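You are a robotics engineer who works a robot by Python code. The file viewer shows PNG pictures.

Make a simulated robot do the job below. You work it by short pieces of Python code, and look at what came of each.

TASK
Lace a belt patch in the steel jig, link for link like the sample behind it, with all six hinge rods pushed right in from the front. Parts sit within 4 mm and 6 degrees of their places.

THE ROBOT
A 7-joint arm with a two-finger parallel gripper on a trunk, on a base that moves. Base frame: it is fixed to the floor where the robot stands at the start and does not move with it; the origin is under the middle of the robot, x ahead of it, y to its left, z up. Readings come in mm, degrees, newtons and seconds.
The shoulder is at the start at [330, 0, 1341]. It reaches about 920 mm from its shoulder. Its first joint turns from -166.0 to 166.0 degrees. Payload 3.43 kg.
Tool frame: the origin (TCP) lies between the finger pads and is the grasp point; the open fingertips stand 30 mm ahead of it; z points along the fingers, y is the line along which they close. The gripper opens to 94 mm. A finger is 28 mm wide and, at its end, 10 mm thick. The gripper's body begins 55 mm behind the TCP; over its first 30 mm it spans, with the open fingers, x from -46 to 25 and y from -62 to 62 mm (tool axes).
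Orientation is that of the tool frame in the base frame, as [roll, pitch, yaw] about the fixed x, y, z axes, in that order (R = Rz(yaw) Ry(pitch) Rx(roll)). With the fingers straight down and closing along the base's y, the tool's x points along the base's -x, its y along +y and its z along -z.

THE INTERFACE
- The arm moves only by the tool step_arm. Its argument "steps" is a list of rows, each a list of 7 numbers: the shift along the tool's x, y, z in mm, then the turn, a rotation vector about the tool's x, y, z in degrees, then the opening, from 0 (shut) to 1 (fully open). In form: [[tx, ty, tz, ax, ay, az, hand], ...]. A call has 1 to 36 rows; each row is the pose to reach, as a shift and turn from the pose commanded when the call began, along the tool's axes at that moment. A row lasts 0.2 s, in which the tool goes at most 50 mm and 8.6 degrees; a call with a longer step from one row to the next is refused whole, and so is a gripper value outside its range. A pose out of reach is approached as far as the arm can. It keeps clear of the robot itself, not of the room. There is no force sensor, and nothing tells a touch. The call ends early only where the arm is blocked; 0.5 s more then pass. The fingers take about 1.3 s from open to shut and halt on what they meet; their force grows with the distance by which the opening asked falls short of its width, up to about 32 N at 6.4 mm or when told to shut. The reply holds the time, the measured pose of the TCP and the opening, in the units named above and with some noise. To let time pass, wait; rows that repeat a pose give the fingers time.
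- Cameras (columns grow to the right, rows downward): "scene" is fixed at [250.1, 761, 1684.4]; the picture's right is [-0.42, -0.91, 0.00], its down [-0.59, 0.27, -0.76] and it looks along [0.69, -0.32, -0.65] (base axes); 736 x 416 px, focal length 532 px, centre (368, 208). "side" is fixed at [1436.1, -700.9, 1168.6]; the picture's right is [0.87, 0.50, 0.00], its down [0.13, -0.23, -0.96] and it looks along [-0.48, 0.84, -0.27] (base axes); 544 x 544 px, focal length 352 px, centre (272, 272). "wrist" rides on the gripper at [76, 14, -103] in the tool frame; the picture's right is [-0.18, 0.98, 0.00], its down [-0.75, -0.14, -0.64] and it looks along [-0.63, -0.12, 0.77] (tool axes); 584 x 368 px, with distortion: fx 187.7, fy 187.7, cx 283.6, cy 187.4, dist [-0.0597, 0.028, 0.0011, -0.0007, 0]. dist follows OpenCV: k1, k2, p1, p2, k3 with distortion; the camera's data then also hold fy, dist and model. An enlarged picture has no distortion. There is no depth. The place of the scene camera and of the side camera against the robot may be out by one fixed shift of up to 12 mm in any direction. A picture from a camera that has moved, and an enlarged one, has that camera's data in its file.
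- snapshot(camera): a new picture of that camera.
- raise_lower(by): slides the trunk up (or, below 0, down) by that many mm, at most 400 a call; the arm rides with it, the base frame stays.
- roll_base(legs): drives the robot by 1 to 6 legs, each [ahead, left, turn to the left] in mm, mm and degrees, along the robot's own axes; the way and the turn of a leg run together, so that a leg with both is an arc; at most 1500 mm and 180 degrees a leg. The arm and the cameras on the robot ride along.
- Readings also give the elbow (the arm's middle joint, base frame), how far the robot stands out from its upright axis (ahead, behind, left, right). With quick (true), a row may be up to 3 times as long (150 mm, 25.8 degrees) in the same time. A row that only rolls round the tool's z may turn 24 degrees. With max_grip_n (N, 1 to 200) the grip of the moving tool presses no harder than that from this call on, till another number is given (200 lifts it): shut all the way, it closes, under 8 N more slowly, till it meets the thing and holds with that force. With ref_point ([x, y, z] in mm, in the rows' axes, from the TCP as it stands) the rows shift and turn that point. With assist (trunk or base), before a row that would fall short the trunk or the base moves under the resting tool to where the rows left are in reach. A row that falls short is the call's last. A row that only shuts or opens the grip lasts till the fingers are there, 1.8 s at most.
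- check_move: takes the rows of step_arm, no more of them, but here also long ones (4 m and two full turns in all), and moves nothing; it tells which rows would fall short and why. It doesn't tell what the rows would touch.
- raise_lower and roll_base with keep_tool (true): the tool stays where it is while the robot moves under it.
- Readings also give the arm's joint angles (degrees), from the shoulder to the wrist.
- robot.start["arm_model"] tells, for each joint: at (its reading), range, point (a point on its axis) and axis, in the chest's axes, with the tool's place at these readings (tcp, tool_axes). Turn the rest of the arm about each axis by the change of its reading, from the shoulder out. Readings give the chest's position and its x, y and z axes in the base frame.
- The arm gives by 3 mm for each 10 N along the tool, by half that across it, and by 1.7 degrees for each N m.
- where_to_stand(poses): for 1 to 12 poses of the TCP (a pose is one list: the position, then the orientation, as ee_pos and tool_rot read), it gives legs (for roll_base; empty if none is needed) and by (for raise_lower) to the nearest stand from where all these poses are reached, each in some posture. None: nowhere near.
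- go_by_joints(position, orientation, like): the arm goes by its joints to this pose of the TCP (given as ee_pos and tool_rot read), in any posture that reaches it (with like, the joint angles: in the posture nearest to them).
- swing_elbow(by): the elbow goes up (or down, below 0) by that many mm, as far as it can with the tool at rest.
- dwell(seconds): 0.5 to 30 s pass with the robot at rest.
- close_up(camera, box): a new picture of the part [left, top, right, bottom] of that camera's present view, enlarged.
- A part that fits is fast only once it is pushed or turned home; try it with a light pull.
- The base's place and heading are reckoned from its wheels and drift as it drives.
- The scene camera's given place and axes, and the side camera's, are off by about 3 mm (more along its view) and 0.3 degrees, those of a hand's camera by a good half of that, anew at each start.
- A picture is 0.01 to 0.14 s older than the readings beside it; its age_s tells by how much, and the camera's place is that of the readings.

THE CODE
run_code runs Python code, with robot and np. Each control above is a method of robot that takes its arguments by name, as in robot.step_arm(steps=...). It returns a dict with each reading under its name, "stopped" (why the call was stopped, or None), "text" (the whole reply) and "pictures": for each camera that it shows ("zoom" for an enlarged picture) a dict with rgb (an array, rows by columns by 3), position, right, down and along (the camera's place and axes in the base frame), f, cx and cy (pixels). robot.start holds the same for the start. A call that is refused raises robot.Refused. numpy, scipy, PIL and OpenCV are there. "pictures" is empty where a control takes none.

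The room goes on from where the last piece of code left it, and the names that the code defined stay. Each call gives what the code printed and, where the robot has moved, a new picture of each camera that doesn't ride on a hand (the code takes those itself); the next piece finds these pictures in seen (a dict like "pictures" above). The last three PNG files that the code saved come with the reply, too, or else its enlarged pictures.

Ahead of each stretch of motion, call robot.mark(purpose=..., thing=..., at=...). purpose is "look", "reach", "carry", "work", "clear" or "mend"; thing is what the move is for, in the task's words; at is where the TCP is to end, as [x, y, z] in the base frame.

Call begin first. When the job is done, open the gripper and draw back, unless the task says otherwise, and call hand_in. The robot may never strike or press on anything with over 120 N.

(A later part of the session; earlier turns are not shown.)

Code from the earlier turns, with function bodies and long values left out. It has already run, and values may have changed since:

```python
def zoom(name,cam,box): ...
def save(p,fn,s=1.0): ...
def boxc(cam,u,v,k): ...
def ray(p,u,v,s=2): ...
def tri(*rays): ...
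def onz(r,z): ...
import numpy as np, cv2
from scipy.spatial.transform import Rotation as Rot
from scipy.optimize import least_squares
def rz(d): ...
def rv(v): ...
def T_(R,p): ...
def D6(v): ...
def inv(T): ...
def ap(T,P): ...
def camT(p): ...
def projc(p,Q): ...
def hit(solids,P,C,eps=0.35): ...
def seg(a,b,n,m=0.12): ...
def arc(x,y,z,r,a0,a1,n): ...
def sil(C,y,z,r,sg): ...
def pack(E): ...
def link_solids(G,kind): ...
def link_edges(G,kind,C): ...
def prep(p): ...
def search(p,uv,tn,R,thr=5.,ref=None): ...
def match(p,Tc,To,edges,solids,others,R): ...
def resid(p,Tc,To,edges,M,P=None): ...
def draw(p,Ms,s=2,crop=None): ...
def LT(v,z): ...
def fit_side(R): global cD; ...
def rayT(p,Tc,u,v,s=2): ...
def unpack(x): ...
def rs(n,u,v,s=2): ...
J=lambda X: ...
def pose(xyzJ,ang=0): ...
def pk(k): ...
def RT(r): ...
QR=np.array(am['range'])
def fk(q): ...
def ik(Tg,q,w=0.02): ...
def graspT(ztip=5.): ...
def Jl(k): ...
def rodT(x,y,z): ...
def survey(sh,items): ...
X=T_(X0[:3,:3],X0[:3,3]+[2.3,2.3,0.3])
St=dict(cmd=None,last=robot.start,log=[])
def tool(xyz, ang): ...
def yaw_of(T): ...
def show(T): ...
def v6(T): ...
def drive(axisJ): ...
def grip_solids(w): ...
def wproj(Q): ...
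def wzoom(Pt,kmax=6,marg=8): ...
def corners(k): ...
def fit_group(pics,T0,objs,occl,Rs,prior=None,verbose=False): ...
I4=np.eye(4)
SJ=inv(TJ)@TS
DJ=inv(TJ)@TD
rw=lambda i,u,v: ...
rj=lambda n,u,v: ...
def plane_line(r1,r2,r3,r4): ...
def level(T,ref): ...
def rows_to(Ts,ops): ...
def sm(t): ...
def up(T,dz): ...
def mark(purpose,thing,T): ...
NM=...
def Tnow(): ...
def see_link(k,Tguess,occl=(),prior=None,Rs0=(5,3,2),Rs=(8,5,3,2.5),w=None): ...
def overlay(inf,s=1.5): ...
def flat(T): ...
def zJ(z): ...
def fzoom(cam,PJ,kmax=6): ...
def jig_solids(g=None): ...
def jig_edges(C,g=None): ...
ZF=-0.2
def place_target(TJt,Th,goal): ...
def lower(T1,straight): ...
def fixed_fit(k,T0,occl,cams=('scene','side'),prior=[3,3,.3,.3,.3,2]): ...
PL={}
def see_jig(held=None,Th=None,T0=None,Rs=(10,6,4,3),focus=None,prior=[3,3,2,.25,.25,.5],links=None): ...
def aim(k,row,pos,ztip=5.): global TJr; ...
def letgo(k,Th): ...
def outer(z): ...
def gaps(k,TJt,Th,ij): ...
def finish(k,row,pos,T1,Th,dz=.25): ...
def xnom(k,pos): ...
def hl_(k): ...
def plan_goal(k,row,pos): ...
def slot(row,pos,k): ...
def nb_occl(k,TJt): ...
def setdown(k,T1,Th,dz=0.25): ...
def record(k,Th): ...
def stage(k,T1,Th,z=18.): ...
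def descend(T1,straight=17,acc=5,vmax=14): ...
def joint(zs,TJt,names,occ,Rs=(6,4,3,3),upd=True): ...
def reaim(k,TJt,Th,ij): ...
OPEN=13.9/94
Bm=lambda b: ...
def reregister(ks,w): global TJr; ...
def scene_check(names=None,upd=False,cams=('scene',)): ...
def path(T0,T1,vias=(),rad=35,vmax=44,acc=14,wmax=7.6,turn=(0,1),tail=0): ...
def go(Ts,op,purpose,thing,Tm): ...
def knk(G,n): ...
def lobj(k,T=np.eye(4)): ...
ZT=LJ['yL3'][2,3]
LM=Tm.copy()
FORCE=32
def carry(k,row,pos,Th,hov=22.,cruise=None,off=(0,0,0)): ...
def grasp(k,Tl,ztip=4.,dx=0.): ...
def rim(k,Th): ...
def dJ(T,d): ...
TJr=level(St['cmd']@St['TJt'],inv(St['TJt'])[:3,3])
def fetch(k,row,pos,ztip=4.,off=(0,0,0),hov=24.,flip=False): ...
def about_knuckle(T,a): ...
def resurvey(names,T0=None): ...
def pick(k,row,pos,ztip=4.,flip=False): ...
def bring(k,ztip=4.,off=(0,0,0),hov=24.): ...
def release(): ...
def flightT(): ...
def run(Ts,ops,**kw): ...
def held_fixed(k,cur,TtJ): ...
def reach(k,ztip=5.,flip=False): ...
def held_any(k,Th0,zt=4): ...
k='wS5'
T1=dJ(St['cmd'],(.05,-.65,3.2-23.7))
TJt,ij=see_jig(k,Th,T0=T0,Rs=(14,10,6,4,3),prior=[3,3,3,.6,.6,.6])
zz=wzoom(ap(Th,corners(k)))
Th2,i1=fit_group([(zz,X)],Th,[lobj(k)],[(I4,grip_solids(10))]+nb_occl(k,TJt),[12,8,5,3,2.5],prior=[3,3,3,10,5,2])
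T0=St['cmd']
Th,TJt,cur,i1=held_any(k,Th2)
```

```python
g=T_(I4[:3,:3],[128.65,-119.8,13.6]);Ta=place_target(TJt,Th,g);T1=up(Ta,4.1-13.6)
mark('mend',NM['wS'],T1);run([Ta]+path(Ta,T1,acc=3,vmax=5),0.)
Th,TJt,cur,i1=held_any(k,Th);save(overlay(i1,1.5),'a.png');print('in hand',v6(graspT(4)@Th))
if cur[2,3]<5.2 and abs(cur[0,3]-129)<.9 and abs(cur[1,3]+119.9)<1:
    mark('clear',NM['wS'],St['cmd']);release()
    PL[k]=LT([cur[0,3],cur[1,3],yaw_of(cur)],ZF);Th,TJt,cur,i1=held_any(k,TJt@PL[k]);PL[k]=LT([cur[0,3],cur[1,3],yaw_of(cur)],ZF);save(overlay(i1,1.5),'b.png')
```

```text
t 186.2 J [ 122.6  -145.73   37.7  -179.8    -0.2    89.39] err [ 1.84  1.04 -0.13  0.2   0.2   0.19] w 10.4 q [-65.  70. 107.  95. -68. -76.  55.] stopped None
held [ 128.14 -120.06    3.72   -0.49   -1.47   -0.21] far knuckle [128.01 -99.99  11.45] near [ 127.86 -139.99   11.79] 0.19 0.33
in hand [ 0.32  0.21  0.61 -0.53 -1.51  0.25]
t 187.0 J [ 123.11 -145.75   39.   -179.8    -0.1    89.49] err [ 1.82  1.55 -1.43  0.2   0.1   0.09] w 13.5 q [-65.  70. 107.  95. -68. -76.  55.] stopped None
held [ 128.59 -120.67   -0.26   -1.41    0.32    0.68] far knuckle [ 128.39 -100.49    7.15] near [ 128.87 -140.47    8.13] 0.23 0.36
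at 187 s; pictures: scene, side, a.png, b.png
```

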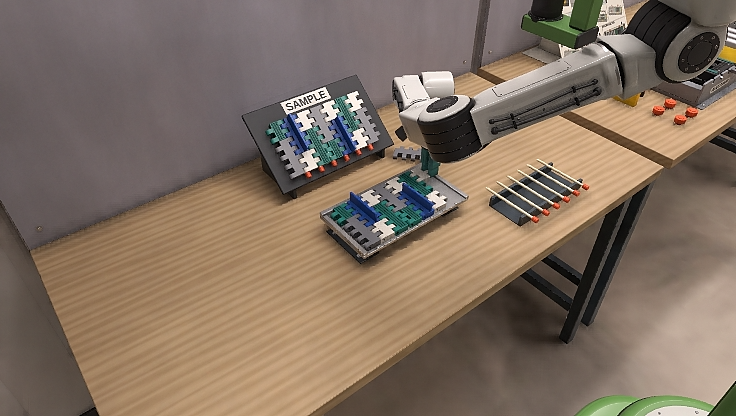

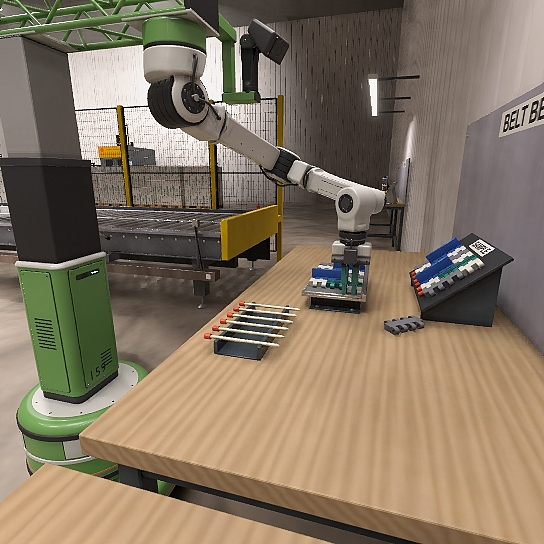

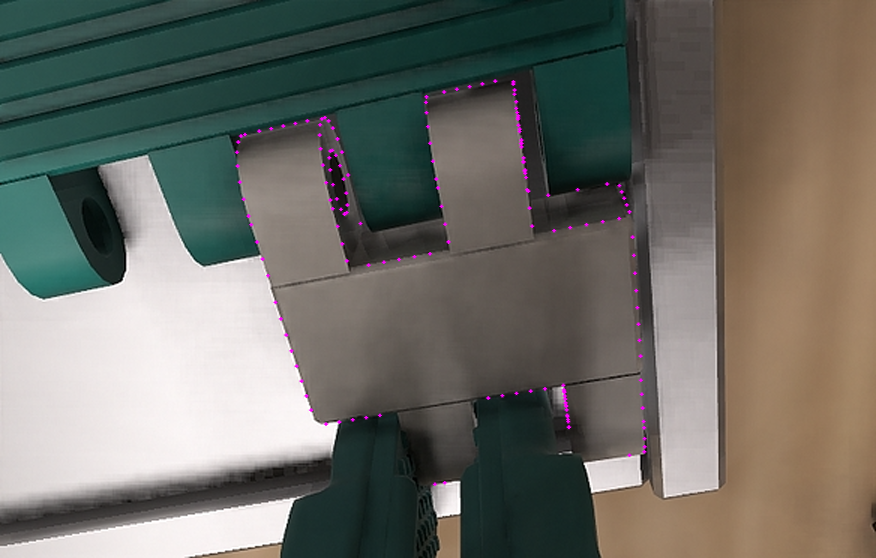

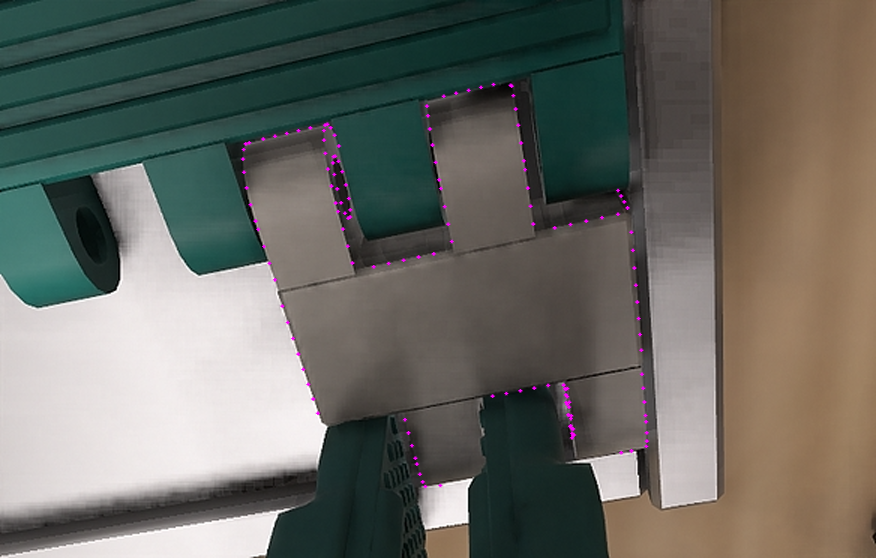

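```python
def mgrasp(ztip=4.): return T_(np.array([[0,1,0],[1,0,0],[0,0,-1.]]).T,[6.25,-26.7,ztip+30])
def tiltgrasp(al=50.,s=0.8,lmin=-6.6,xc=6.25):
    a=np.radians(al);d=np.array([0,np.sin(a),-np.cos(a)]);e=np.array([0,np.cos(a),np.sin(a)])
    p=np.array([xc,-20,7.9])+d*(s-30)+e*(lmin+14);return T_(np.array([e,[1,0,0],d]).T,p)
def page(be,clear=0.):
    "link turned by be about its far knuckles, which roll on the table (link frame)"
    return T_(I4[:3,:3],[0,20,7.9+clear])@T_(rv([-be,0,0]),[0,0,0])@T_(I4[:3,:3],[0,-20,-7.9])
ch=St['last'];Tch=inv(TJr)@T_(np.array(ch['chest axes']).T,ch['chest position']);print(show(Tch))
hand=np.array([[x,y,z] for x in(-14,14) for y in(-19,19) for z in(30,)]+[[x,y,z] for x in(-46,25) for y in(-62,62) for z in(-55,-100)]+[[91,14,-90],[107,14,-109],[95,14,-135]]+[[x,y,z] for x in(-55,55) for y in(-55,55) for z in(-130,-250)],float)
def ikq(TJ_,q):
    qs=q.copy()
    def f(q):
        T=fk(q)[0];Tg=inv(Tch)@TJ_;return np.r_[T[:3,3]-Tg[:3,3],np.degrees(Rot.from_matrix(T[:3,:3]@Tg[:3,:3].T).as_rotvec())*5,.03*(q[2]-100),.003*(q-qs)]
    s=least_squares(f,np.clip(q,QR[:,0]+1,QR[:,1]-1),bounds=(QR[:,0],QR[:,1]));return s.x,np.linalg.norm(s.fun[:6])
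for c,h in(((150,-400),70),((160,-380),80),((150,-420),60)):
    L2=T_(rz(h-90),[c[0],c[1],ZT]);q=np.array(St['last']['joint angles']);print(c,h)
    for nm,T in [('pick',LM@mgrasp()),('put',L2@mgrasp()),('tilt',L2@tiltgrasp())]+[(f'b{b}',L2@page(b)@tiltgrasp()) for b in(35,70,106)]:
        q,e=ikq(T,q);H=ap(T,hand);print('  ',nm,np.round(q),round(e,1),'low tip/body/cam/wrist',np.round([H[:4,2].min()-ZT,H[4:12,2].min()-ZT,H[12:15,2].min()-ZT,H[15:,2].min()-ZT]),'cam',np.round(H[13]))
```

```text
[-294.14 -235.27  476.2    -0.01    0.01    0.12]
(150, -400) 70
   pick [-32.  67. 100.  50. -77. -68.  28.] 0.0 low tip/body/cam/wrist [  4.  89. 124. 164.] cam [ 223. -137.   98.]
   put [-23.  62. 100.  77. -64. -75.  50.] 0.0 low tip/body/cam/wrist [  4.  89. 124. 164.] cam [ 196. -331.   98.]
   tilt [   6.   61.  100.   58.  -39. -108.   37.] 0.0 low tip/body/cam/wrist [  2.  32. 160.  74.] cam [ 151. -456.  139.]
   b35 [-18.  65. 100.  80. -56. -88.  42.] 0.0 low tip/body/cam/wrist [ 28. 102. 171. 172.] cam [ 190. -349.  149.]
   b70 [-38.  62. 100.  78. -83. -68.  70.] 0.0 low tip/body/cam/wrist [ 37. 114. 124. 174.] cam [ 224. -256.   91.]
   b106 [ -41.   53.  100.   53. -122.  -73.  113.] 0.0 low tip/body/cam/wrist [28. 67. 29. 84.] cam [ 241. -210.  -16.]
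(160, -380) 80
   pick [-32.  67. 100.  50. -77. -68.  28.] 0.0 low tip/body/cam/wrist [  4.  89. 124. 164.] cam [ 223. -137.   98.]
   put [-25.  62. 100.  76. -65. -75.  43.] 0.0 low tip/body/cam/wrist [  4.  89. 124. 164.] cam [ 194. -304.   98.]
   tilt [   8.   62.  100.   49.  -45. -106.   35.] 0.0 low tip/body/cam/wrist [  2.  32. 160.  74.] cam [ 171. -435.  139.]
   b35 [-20.  66. 100.  77. -59. -88.  37.] 0.0 low tip/body/cam/wrist [ 28. 102. 171. 172.] cam [ 191. -322.  149.]
   b70 [-42.  61. 100.  80. -81. -66.  62.] 0.0 low tip/body/cam/wrist [ 37. 114. 124. 174.] cam [ 208. -225.   91.]
   b106 [ -50.   50.  100.   60. -119.  -67.  106.] 0.0 low tip/body/cam/wrist [28. 67. 29. 84.] cam [ 216. -177.  -16.]
(150, -420) 60
   pick [-32.  67. 100.  50. -77. -68.  28.] 0.0 low tip/body/cam/wrist [  4.  89. 124. 164.] cam [ 223. -137.   98.]
   put [-21.  62. 100.  77. -64. -75.  58.] 0.0 low tip/body/cam/wrist [  4.  89. 124. 164.] cam [ 208. -361.   98.]
   tilt [   6.   60.  100.   65.  -33. -108.   41.] 0.0 low tip/body/cam/wrist [  2.  32. 160.  74.] cam [ 141. -475.  139.]
   b35 [-16.  65. 100.  80. -55. -87.  50.] 0.0 low tip/body/cam/wrist [ 28. 102. 171. 172.] cam [ 199. -376.  149.]
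   b70 [-32.  63. 100.  73. -86. -69.  80.] 0.0 low tip/body/cam/wrist [ 37. 114. 124. 174.] cam [ 248. -291.   91.]
   b106 [ -29.   55.  100.   42. -127.  -80.  121.] 0.0 low tip/body/cam/wrist [28. 67. 29. 84.] cam [ 272. -249.  -16.]
at 187 s; pictures: none, as the robot has not moved
```

```python
T0=St['cmd'];mark('work',NM['wS'],dJ(T0,(1,0,0)));run([dJ(T0,(.6,0,.3)),dJ(T0,(1.1,0,.5)),dJ(T0,(1.1,0,.5)),dJ(T0,(.3,0,1.))],OPEN)
NM['mL']='long grey link (upside down)'
k='mL';Tg=flat(TJr@LM@mgrasp());T1=up(Tg,22);T0=St['cmd'];zc=zJ(68)
Ts=path(T0,T1,vias=[[*T0[:2,3],zc],[*T1[:2,3],zc]],rad=[(14,40),(60,zc-T1[2,3]-14)],turn=(18,16),acc=10,tail=10)
go(Ts,OPEN,'mend',NM['mL'],Tg)
Tl,inf=see_link(k,inv(St['cmd'])@TJr@LM,prior=[5,5,3,.3,.3,2],Rs0=(6,4,3,2));print('grasp from here',v6(Tl@mgrasp()),inf['n'],inf['nv'],inf['e'])
save(overlay(inf,1.5),'a.png')
sc=scene_check(['wS5','gL2','wS3'],cams=('side',))
```

```text
t 188.1 J [ 123.57 -145.56   39.3  -179.8    -0.1    89.49] err [ 2.02  1.71 -0.73  0.2   0.1   0.09] w 13.5 q [-65.  70. 107.  95. -68. -76.  55.] stopped None
t 191.6 J [ 281.75 -229.44   11.3  -180.     -0.1   129.19] err [-1.89  0.69 -0.31 -0.    0.1   0.39] w 13.5 q [-34.  64.  91.  54. -69. -75.  28.] stopped None
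grasp from here [ 0.35 -0.54 21.33  0.22 -0.17 -0.03] 681 695 0.17
wS5 (7, 'b') [ 128.71 -121.18    0.44] wrist said [ 128.59 -120.67    0.68] 156 0.24
gL2 (6, 'b') [104.27 -77.08  -0.23] wrist said [104.31 -79.86   0.01] 247 0.45
wS3 (6, 'f') [ 30.12 -80.62   0.21] wrist said [ 30.06 -79.98   0.16] 177 0.16
at 192 s; pictures: scene, side, a.png
```

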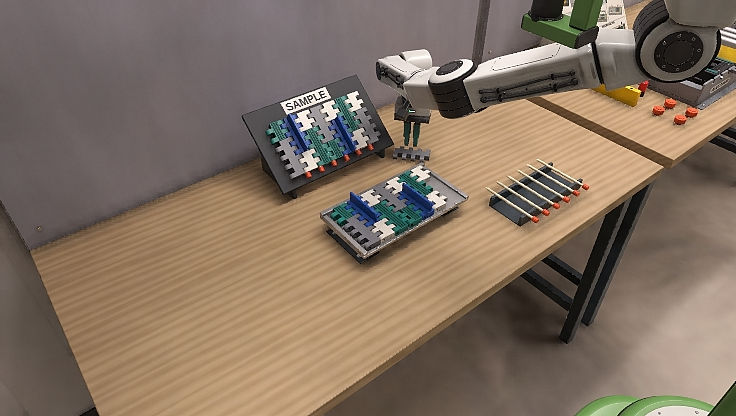

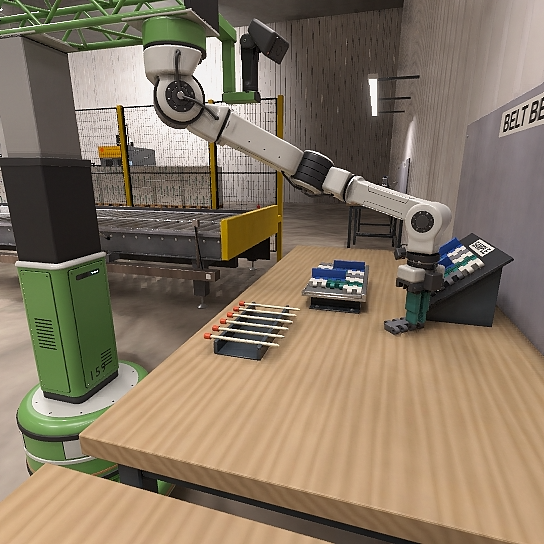

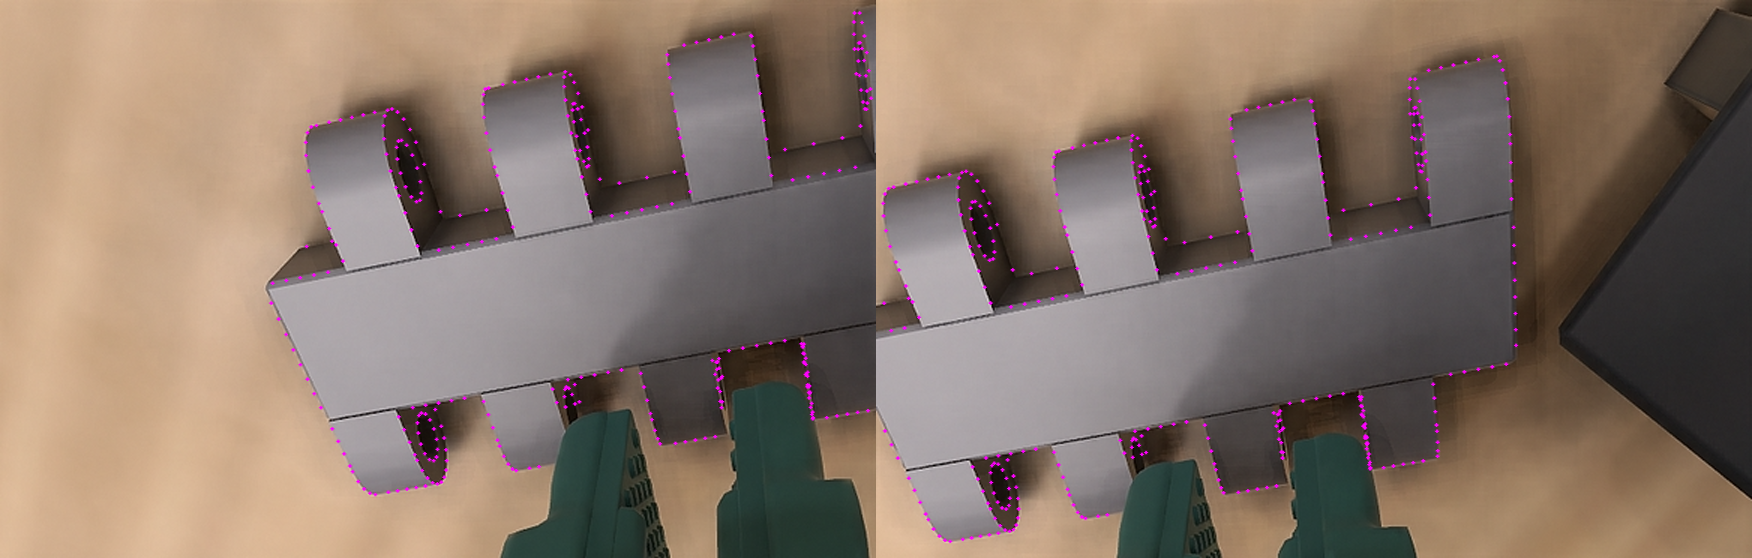

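```python
T1=flat(St['cmd']@Tl@mgrasp());Ts=descend(T1,straight=14,acc=4,vmax=9)
r=run(Ts+[T1],[OPEN]*len(Ts)+[0.],max_grip_n=FORCE)
Th,inf=see_link(k,inv(mgrasp()),Rs0=(3,2),prior=[3,3,2,1,1,2]);d=v6(mgrasp()@Th);print('gripped',d,inf['n'],inf['e']);assert np.abs(d).max()<2
L2=T_(rz(-20),[135,-445,ZT]);T0=St['cmd'];Tp=flat(TJr@L2@mgrasp());Tp[2,3]=T0[2,3]+.8
Ts=path(T0,Tp,vias=[[*T0[:2,3],T0[2,3]+6],[*Tp[:2,3],T0[2,3]+6]],rad=[(3,10),(12,3)],turn=(50,12),acc=8,vmax=34,tail=5)
go(Ts,0.,'mend',NM['mL'],Tp)
Th,inf=see_link(k,Th,Rs0=(3,2),prior=[3,3,2,5,1,2]);d=v6(mgrasp()@Th);print('in hand',d,inf['n'],inf['e'])
zs=[(fzoom('scene',ap(L2,corners(k))),SJ),(fzoom('side',ap(L2,corners(k))),DJ)]
Tf,i1=fit_group(zs,L2,[lobj(k)],[(L2@mgrasp(),grip_solids(10))],[10,6,4,3,2],prior=[3,3,2,2,1,2]);print('fixed',show(Tf),i1['n'],i1['e'])
save(draw(zs[1][0],[i1['Ms'][-1][3]],1.5),'a.png')
sc=scene_check()
```

```text
t 193.5 J [ 279.75 -227.92   -9.6  -179.9    -0.2   129.19] err [ 0.21  0.67 -0.74  0.1   0.2   0.43] w 10.3 q [-33.  62.  90.  51. -68. -73.  29.] stopped None
gripped [ 0.13 -0.61  0.57 -0.2   0.08  0.05] 513 0.15
t 196.9 J [ 131.93 -472.04  -10.1  -179.8    -0.1    69.69] err [0.24 0.12 0.56 0.2  0.1  0.31] w 10.3 q [-17.  62. 100.  76. -65. -75.  45.] stopped None
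in hand [ 0.15 -0.59  0.59 -0.14  0.04  0.06] 500 0.14
fixed [ 135.59 -444.38  -44.01   -0.13    0.16  -19.88] 539 0.3
gS1 (1, 'b') [128.84 120.22   0.43] wrist said [128.86 120.22   0.42] 177 0.24
yL1 (1, 'f') [ 54.01 120.    -0.18] wrist said [ 54.01 120.02  -0.18] 341 0.24
bL1 (2, 'b') [103.73  80.28  -0.38] wrist said [103.72  80.34  -0.36] 188 0.3
wS2 (2, 'f') [28.7  81.01 -0.27] wrist said [28.69 81.03 -0.25] 147 0.34
wS1 (3, 'b') [128.79  40.2    0.75] wrist said [128.79  40.26   0.95] 98 0.27
gL1 (3, 'f') [52.84 41.52 -0.68] wrist said [52.85 41.49 -0.68] 226 0.31
yL3 (4, 'b') [103.86   0.43   0.29] wrist said [103.91   0.32   0.24] 198 0.27
gS2 (4, 'f') [27.79 -0.14  0.35] wrist said [27.71 -0.13  0.14] 144 0.32
wS4 (5, 'b') [129.02 -40.83   0.17] wrist said [129.   -40.85   0.16] 94 0.3
bL2 (5, 'f') [ 54.19 -39.56   0.73] wrist said [ 54.2  -39.53   0.77] 181 0.32
gL2 (6, 'b') [104.29 -79.85   0.09] wrist said [104.31 -79.86   0.01] 198 0.26
wS3 (6, 'f') [ 30.02 -79.97   0.16] wrist said [ 30.06 -79.98   0.16] 161 0.28
wS5 (7, 'b') [ 128.63 -120.26    0.34] wrist said [ 128.59 -120.67    0.68] 144 0.27
at 197 s; pictures: scene, side, a.png
```

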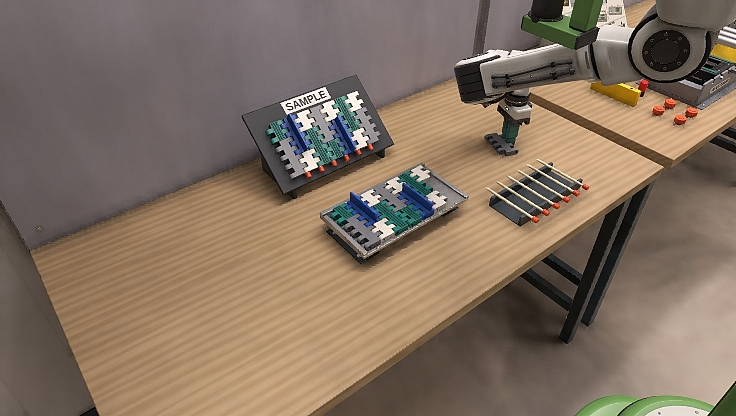

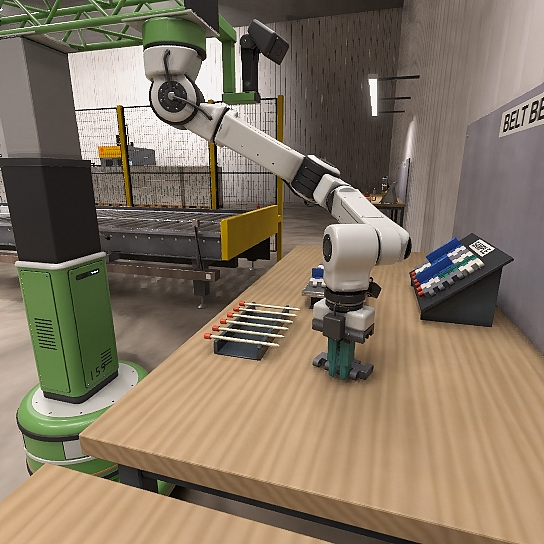

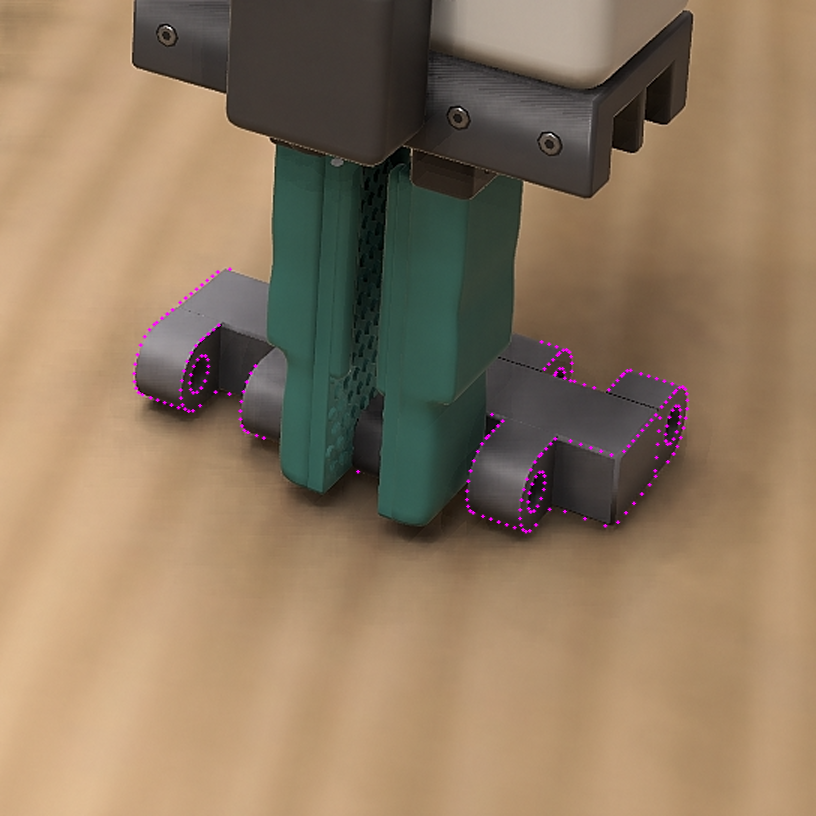

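```python
for j in sc: PL[j]=LT([sc[j][0,3],sc[j][1,3],yaw_of(sc[j])],ZF)
mark('mend',NM['mL'],TJr@L2@tiltgrasp());release()
Tl,inf=see_link(k,Th,Rs0=(3,2),prior=[3,3,2,.3,.3,2]);Lr=St['cmd']@Tl;Lr=T_(rz(yaw_of(Lr)),Lr[:3,3]);print(show(inv(TJr)@Lr))
Tpre=Lr@tiltgrasp()@T_(I4[:3,:3],[0,0,-20]);c0=T_(I4[:3,:3],[-14,0,30])
A=St['cmd']@c0;Bc=Tpre@c0;Ts=[up(A,z) for z in(2,7,12)];A2=Ts[-1]
rvec=Rot.from_matrix(A2[:3,:3].T@Bc[:3,:3]).as_rotvec()
for f in np.linspace(0,1,11)[1:]:
    u=.5*f+.5*sm(f);Ts.append(T_(A2[:3,:3]@Rot.from_rotvec(rvec*u).as_matrix(),A2[:3,3]+(Bc[:3,3]-A2[:3,3])*u+[0,0,3*np.sin(np.pi*u)]))
Ts=[T@inv(c0) for T in Ts];Ts[-1]=Tpre
go(Ts,OPEN,'mend',NM['mL'],Lr@tiltgrasp())
Tl,inf=see_link(k,inv(St['cmd'])@Lr,Rs0=(6,4,3,2),prior=[4,4,4,.7,.7,2]);print('grasp from here',v6(Tl@tiltgrasp()),inf['n'],inf['nv'],inf['e'])
save(overlay(inf,1.5),'a.png');save(fzoom('side',ap(L2,corners(k)*[1.3,2,2])),'b.png',1.5)
```

```text
t 198.2 J [ 132.51 -470.54   -9.8  -179.9    -0.1    69.69] err [1.85 0.14 0.26 0.1  0.1  0.31] w 12.8 q [-17.  62. 100.  76. -65. -75.  45.] stopped None
[ 134.54 -445.96  -43.9     0.      0.    -19.72]
t 201.3 J [ 122.75 -496.65   -0.6  -179.9   -50.3    70.29] err [-0.66 -0.25  2.16  0.11  0.3  -0.01] w 14.0 q [  19.   67.  109.   49.  -56. -104.   32.] stopped None
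grasp from here [ 0.52 -0.07 19.78  0.    0.35 -0.06] 499 505 0.17
at 201 s; pictures: scene, side, a.png, b.png
```

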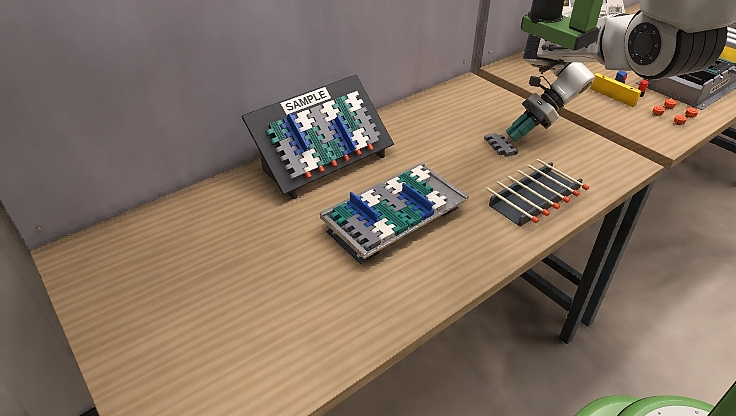

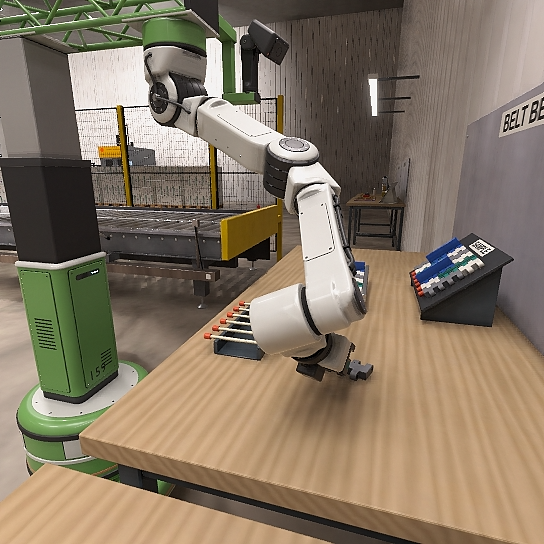

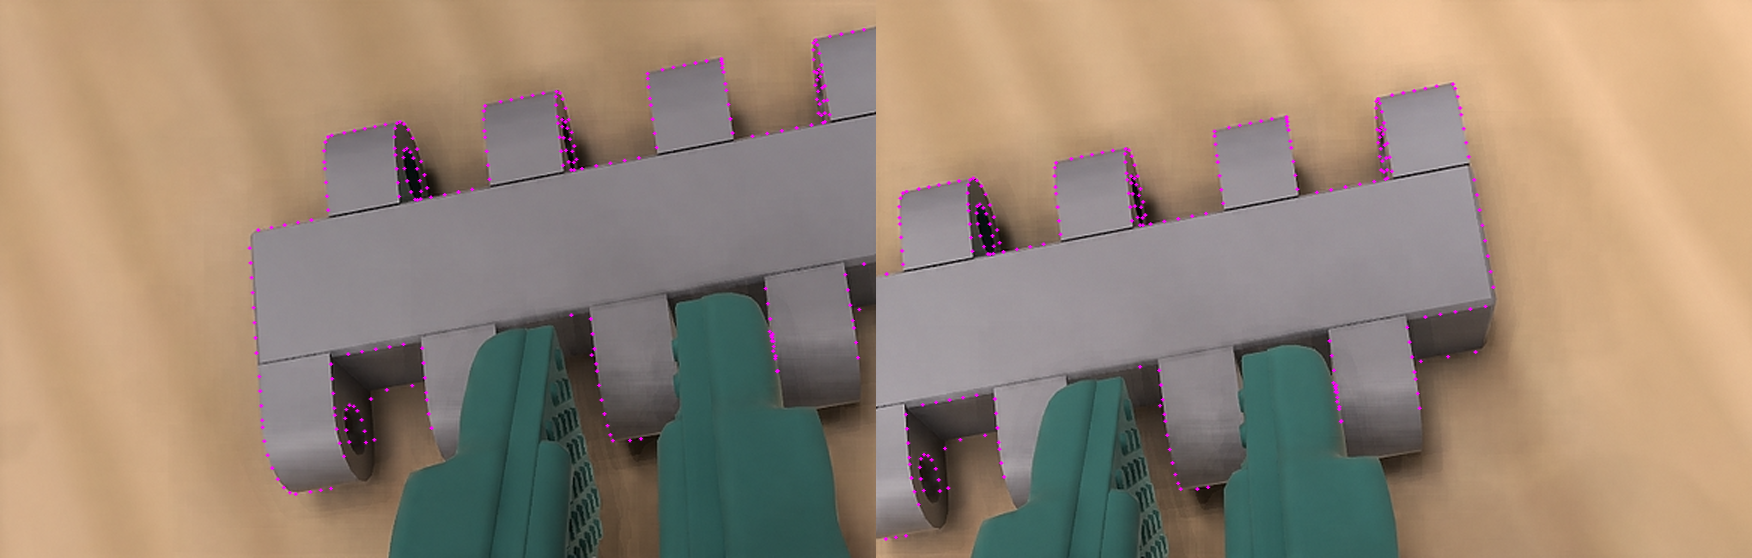

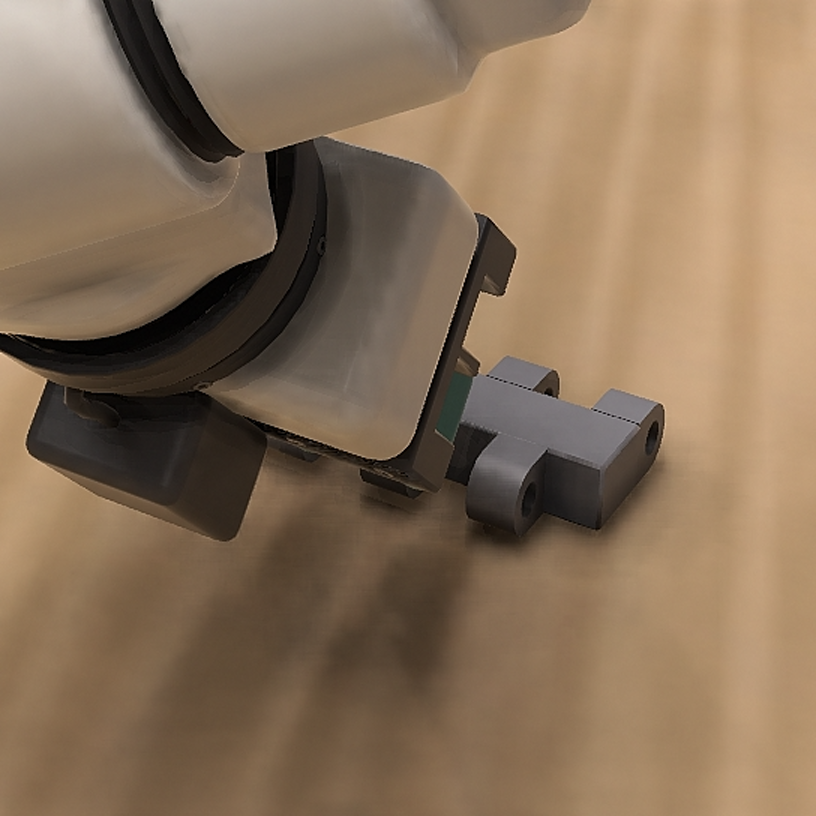

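```python
import inspect
print(St.keys())
print(v6(St['cmd']), St['open'])
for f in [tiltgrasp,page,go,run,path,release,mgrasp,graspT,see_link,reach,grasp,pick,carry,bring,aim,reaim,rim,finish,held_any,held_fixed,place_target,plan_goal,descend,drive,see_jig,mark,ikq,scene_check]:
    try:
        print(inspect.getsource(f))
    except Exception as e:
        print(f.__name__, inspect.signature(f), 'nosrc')
```

```text
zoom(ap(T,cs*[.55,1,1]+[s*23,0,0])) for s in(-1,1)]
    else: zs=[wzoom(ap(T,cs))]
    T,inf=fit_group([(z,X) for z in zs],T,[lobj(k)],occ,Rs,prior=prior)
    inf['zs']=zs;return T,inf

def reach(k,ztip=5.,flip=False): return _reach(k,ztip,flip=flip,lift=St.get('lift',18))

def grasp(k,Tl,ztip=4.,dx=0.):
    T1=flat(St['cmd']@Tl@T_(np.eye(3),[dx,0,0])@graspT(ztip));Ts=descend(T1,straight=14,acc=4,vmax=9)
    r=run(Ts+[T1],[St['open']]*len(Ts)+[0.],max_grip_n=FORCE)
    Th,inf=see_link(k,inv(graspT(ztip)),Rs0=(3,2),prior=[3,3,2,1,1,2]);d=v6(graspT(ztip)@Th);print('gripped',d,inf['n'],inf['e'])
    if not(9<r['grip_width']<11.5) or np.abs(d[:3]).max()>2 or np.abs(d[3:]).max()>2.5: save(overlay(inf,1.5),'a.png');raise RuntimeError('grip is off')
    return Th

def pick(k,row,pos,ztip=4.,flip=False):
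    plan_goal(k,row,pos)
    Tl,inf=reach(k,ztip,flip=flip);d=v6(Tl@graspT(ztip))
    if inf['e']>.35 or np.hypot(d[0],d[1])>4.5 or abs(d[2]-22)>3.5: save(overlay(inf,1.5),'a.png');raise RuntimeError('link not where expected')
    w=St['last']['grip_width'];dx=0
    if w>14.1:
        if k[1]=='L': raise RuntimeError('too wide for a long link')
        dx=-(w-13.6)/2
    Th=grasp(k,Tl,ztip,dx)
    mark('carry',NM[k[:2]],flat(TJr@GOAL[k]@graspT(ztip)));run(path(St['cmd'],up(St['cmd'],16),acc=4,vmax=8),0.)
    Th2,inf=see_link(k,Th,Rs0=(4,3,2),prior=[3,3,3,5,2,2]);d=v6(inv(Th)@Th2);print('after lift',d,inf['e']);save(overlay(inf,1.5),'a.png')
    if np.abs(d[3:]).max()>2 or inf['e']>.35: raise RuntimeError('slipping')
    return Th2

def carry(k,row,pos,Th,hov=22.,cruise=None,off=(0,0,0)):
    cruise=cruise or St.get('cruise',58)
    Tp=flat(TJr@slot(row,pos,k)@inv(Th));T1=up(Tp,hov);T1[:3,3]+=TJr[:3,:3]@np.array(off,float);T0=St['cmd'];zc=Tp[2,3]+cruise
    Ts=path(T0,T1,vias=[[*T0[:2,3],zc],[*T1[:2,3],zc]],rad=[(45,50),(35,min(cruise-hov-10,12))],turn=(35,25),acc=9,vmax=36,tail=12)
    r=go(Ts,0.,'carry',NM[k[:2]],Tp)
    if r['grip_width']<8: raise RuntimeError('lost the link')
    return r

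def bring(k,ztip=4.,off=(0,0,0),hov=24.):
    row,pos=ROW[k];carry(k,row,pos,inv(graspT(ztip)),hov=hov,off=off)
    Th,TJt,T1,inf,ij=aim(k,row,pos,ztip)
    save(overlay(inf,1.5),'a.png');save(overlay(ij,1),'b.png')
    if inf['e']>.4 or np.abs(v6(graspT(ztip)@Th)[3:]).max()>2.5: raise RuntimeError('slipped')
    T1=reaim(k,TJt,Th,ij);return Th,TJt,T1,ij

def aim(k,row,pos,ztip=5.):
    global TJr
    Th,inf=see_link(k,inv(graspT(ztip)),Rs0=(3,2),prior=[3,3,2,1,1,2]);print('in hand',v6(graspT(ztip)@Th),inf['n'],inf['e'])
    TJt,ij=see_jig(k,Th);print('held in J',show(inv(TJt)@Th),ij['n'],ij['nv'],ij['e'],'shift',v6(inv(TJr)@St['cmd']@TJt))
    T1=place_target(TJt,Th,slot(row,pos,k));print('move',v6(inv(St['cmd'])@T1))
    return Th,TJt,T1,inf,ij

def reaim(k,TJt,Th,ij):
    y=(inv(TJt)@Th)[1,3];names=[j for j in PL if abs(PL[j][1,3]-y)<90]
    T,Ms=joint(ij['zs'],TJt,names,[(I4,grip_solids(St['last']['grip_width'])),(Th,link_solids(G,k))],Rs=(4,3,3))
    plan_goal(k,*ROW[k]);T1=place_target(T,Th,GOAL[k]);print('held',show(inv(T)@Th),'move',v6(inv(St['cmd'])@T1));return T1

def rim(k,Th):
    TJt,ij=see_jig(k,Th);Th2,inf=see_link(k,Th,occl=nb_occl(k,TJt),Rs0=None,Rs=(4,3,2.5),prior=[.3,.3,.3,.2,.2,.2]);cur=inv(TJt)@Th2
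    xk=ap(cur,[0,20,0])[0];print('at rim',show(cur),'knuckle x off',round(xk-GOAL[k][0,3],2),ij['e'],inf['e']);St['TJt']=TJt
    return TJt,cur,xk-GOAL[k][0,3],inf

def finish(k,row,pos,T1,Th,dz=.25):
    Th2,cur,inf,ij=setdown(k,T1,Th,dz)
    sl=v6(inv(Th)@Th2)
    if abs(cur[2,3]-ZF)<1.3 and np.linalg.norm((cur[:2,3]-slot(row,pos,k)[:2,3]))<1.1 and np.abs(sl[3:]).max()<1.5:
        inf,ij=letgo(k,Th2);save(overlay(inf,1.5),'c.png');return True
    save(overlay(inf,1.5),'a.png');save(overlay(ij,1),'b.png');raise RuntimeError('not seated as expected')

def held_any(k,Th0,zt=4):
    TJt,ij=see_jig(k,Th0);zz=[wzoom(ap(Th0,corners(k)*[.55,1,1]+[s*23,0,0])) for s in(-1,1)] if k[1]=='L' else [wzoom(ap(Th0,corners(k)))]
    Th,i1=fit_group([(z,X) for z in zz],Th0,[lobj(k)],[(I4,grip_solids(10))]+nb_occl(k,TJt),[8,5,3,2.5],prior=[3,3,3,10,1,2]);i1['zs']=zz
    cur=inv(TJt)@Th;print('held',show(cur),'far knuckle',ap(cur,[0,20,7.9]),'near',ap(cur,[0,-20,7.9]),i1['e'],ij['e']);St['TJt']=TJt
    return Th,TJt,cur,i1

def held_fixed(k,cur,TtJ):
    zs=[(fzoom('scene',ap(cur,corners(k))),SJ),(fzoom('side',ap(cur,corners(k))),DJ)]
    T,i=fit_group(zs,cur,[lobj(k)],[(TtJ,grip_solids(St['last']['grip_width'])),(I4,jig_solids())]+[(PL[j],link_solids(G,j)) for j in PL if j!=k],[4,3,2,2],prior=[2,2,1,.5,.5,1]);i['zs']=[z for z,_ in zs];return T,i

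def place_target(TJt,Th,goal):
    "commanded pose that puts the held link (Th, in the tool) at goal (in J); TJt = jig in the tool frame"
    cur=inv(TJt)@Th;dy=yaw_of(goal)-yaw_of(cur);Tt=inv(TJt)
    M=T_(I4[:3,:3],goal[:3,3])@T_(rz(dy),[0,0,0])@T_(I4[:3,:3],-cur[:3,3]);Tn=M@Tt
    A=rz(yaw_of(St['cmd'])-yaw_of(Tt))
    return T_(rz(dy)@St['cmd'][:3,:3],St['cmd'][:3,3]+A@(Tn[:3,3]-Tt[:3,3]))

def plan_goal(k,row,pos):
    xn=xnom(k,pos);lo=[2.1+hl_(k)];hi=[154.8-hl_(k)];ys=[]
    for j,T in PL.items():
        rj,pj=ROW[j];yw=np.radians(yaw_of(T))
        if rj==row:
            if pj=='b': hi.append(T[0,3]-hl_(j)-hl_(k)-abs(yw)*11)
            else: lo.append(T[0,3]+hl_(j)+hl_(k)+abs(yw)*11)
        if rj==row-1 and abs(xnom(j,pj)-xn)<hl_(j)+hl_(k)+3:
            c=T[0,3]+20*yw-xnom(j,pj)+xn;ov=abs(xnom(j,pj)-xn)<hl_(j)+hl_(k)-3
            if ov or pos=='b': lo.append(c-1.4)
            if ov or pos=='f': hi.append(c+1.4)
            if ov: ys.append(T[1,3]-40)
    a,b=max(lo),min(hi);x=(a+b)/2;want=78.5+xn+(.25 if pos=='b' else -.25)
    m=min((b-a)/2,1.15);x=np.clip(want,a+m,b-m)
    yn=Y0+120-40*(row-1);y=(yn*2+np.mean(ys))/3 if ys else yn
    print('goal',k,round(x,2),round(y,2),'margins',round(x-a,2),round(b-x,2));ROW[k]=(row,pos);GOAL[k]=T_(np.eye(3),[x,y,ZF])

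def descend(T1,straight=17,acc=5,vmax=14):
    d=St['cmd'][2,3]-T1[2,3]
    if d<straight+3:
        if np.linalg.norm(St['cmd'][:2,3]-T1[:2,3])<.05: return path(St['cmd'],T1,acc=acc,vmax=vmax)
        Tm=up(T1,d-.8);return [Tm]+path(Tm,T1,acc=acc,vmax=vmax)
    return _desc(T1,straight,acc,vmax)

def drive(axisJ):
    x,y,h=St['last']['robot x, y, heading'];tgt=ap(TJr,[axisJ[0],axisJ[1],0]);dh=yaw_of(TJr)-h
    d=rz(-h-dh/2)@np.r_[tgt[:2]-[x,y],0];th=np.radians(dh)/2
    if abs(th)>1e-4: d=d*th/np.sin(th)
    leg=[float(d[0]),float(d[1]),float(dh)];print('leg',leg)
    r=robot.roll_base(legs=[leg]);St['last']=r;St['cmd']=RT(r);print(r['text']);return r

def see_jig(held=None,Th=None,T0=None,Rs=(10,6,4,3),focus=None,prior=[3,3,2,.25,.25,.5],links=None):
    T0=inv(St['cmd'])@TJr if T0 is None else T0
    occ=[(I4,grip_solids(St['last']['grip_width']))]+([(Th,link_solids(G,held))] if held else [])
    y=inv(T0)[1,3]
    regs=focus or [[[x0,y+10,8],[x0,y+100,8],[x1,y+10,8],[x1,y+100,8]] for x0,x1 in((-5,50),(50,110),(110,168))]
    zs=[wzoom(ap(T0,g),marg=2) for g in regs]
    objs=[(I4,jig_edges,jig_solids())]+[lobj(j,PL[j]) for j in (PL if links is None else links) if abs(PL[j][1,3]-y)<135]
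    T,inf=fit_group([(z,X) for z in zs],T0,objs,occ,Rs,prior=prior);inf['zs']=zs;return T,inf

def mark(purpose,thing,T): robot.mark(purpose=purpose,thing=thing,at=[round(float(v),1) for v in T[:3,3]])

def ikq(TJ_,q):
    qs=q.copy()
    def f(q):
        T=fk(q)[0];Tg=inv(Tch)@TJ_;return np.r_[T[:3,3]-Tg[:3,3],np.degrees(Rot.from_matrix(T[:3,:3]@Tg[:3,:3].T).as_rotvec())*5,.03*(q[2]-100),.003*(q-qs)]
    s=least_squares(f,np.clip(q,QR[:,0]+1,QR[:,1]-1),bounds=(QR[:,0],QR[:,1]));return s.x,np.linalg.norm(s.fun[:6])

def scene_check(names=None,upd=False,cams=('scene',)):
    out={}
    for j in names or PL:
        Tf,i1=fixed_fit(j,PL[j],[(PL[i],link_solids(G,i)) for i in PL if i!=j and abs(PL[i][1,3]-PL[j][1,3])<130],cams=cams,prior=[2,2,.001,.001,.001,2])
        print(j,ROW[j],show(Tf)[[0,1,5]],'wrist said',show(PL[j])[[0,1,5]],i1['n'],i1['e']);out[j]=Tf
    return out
at 201 s; pictures: none, as the robot has not moved
```

```python
print(v6(St['cmd']), St['open'])
```

```text
[1256.93 -180.25  865.49 -103.14  -93.18  -48.09] 0.1478723404255319
at 201 s; pictures: none, as the robot has not moved
```

```python
k='mL'
Tg=St['cmd']@Tl@tiltgrasp()
print(v6(inv(St['cmd'])@Tg), show(inv(TJr)@Tg))
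Ts=path(St['cmd'],Tg,acc=4,vmax=9)
mark('mend','long grey link',Tg)
r=run(Ts,St['open'])
Tl2,inf=see_link(k,inv(tiltgrasp()),Rs0=(3,2),prior=[3,3,2,1,1,2]);print(v6(Tl2@tiltgrasp()@inv(I4)), v6(tiltgrasp()@Tl2),inf['e'],inf['n'])
save(overlay(inf,1.5),'a.png')
```

```text
[ 0.52 -0.07 19.78  0.    0.35 -0.06] [ 127.72 -483.3   -11.02  179.94  -50.35   70.37]
t 202.4 J [ 127.93 -482.79  -11.   -179.9   -50.2    70.29] err [ 0.36  0.02  0.41  0.1  -0.15  0.05] w 14.0 q [  18.   66.  110.   49.  -55. -102.   32.] stopped None
[ 0.23 -0.07  0.77  0.11  0.2  -0.07] [-0.16  0.83 -0.19  0.2   0.02  0.13] 0.15 447
at 202 s; pictures: scene, side, a.png
```

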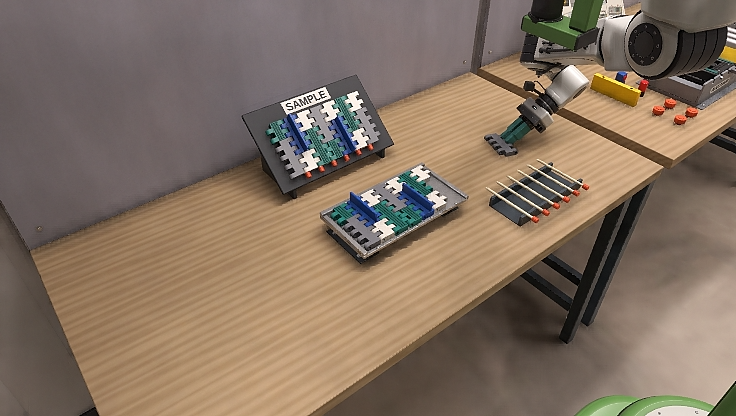

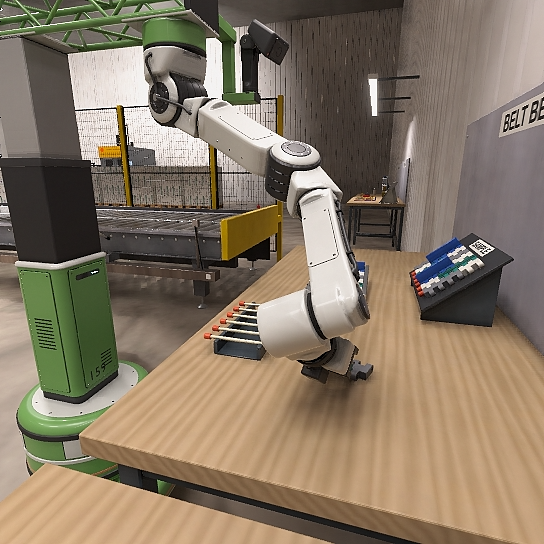

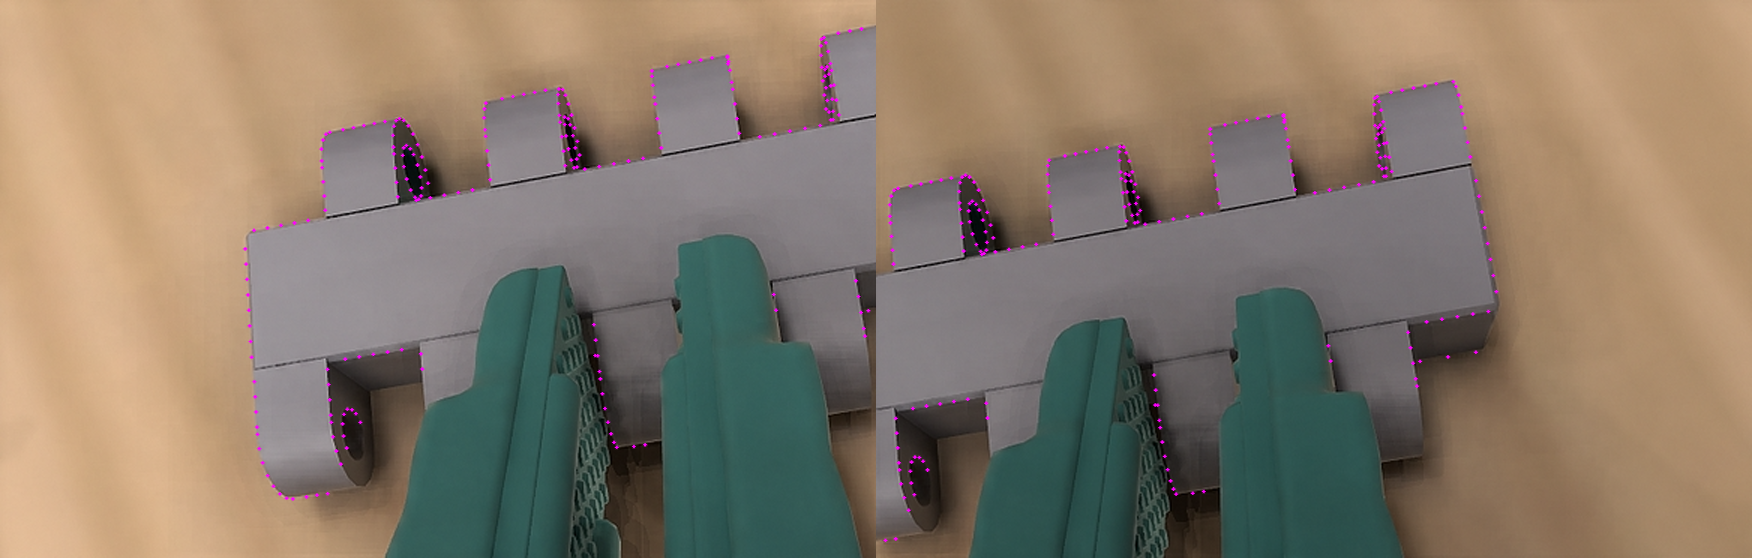

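```python
r=run([St['cmd']],[0.],max_grip_n=FORCE)
Th,inf=see_link(k,inv(tiltgrasp()),Rs0=(3,2),prior=[3,3,2,1,1,2]);print(v6(tiltgrasp()@Th),inf['e'],inf['n'])
print('link in J',show(inv(TJr)@St['cmd']@Th), 'before',show(inv(TJr)@Lr))
save(overlay(inf,1.2),'a.png')
# plan the swing
L0=St['cmd']@Th
def swing(be,clear): return L0@page(be,clear)@inv(Th)
bes=np.r_[1.5,5,np.arange(11,100,7.2),102.5,106]
print(bes)
Ts=[swing(b,2.5*min(1,b/8)) for b in bes]
c=robot.check_move(steps=rows_to(Ts,[0.]*len(Ts)));print(c['text'])
for b,T in zip(bes,Ts):
    TJ_=inv(TJr)@T
    tip=ap(TJ_,[[-14,0,30],[14,0,30]]);cam=ap(TJ_,[76,14,-103]);body=ap(TJ_,[[-46,0,-55],[25,0,-55]])
    print(round(b,1),show(TJ_),'tips z',np.round(tip[:,2]+45,1),'cam',np.round(cam+[0,0,45]),'body',np.round(body[:,2]+45))
```

```text
t 203.2 J [ 128.15 -482.75  -11.4  -179.9   -50.2    70.19] err [ 0.13  0.21  0.76  0.03 -0.15  0.11] w 10.2 q [  18.   66.  110.   49.  -55. -102.   32.] stopped None
[ 0.02  0.7   0.21  0.24 -0.01  0.28] 0.15 452
link in J [ 134.85 -444.95  -42.91    0.6    -0.06  -19.4 ] before [ 134.54 -445.96  -43.9     0.      0.    -19.72]
[  1.5   5.   11.   18.2  25.4  32.6  39.8  47.   54.2  61.4  68.6  75.8  83.   90.2  97.4 102.5 106. ]
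every row is in reach
1.5 [ 127.93 -482.7    -9.03  179.93  -48.85   70.37] tips z [ 5.7 26.8] cam [ 132. -513.  161.] body [38. 91.]
5.0 [ 128.47 -481.15   -4.45  179.91  -45.35   70.38] tips z [ 9.5 29.4] cam [ 135. -505.  167.] body [46. 97.]
11.0 [ 129.57 -478.03    2.2   179.88  -39.35   70.4 ] tips z [15.1 32.9] cam [ 140. -489.  175.] body [ 61. 106.]
18.2 [ 131.14 -473.55    8.55  179.85  -32.15   70.41] tips z [20.7 35.6] cam [ 147. -469.  181.] body [ 76. 113.]
25.4 [ 132.96 -468.37   14.25  179.82  -24.95   70.41] tips z [26.1 38. ] cam [ 154. -449.  185.] body [ 90. 120.]
32.6 [ 135.   -462.54   19.23  179.8   -17.75   70.42] tips z [31.4 39.9] cam [ 162. -429.  186.] body [103. 124.]
39.8 [ 137.24 -456.18   23.39  179.77  -10.55   70.42] tips z [36.3 41.5] cam [ 169. -408.  184.] body [114. 127.]
47.0 [ 139.63 -449.38   26.67  179.75   -3.35   70.41] tips z [40.9 42.5] cam [ 176. -388.  179.] body [124. 128.]
54.2 [ 142.14 -442.24   29.02  179.73    3.85   70.4 ] tips z [45.  43.1] cam [ 183. -369.  172.] body [132. 127.]
61.4 [ 144.73 -434.88   30.4   179.7    11.05   70.39] tips z [48.6 43.3] cam [ 189. -351.  162.] body [138. 125.]
68.6 [ 147.36 -427.41   30.8   179.67   18.25   70.38] tips z [51.7 42.9] cam [ 195. -334.  150.] body [142. 120.]
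75.8 [ 149.99 -419.96   30.2   179.64   25.45   70.36] tips z [54.1 42.1] cam [ 201. -318.  136.] body [145. 114.]
83.0 [ 152.57 -412.64   28.62  179.61   32.65   70.34] tips z [55.9 40.8] cam [ 205. -304.  119.] body [145. 106.]
90.2 [ 155.07 -405.56   26.07  179.56   39.85   70.3 ] tips z [57.  39.1] cam [ 209. -293.  102.] body [143.  97.]
97.4 [ 157.44 -398.84   22.6   179.51   47.05   70.26] tips z [57.4 36.9] cam [ 213. -283.   82.] body [139.  87.]
102.5 [ 159.02 -394.35   19.62  179.46   52.15   70.22] tips z [57.3 35.2] cam [ 215. -278.   68.] body [135.  79.]
106.0 [ 160.05 -391.42   17.33  179.42   55.65   70.18] tips z [57.  33.8] cam [ 216. -275.   58.] body [131.  73.]
at 203 s; pictures: scene, side, a.png
```

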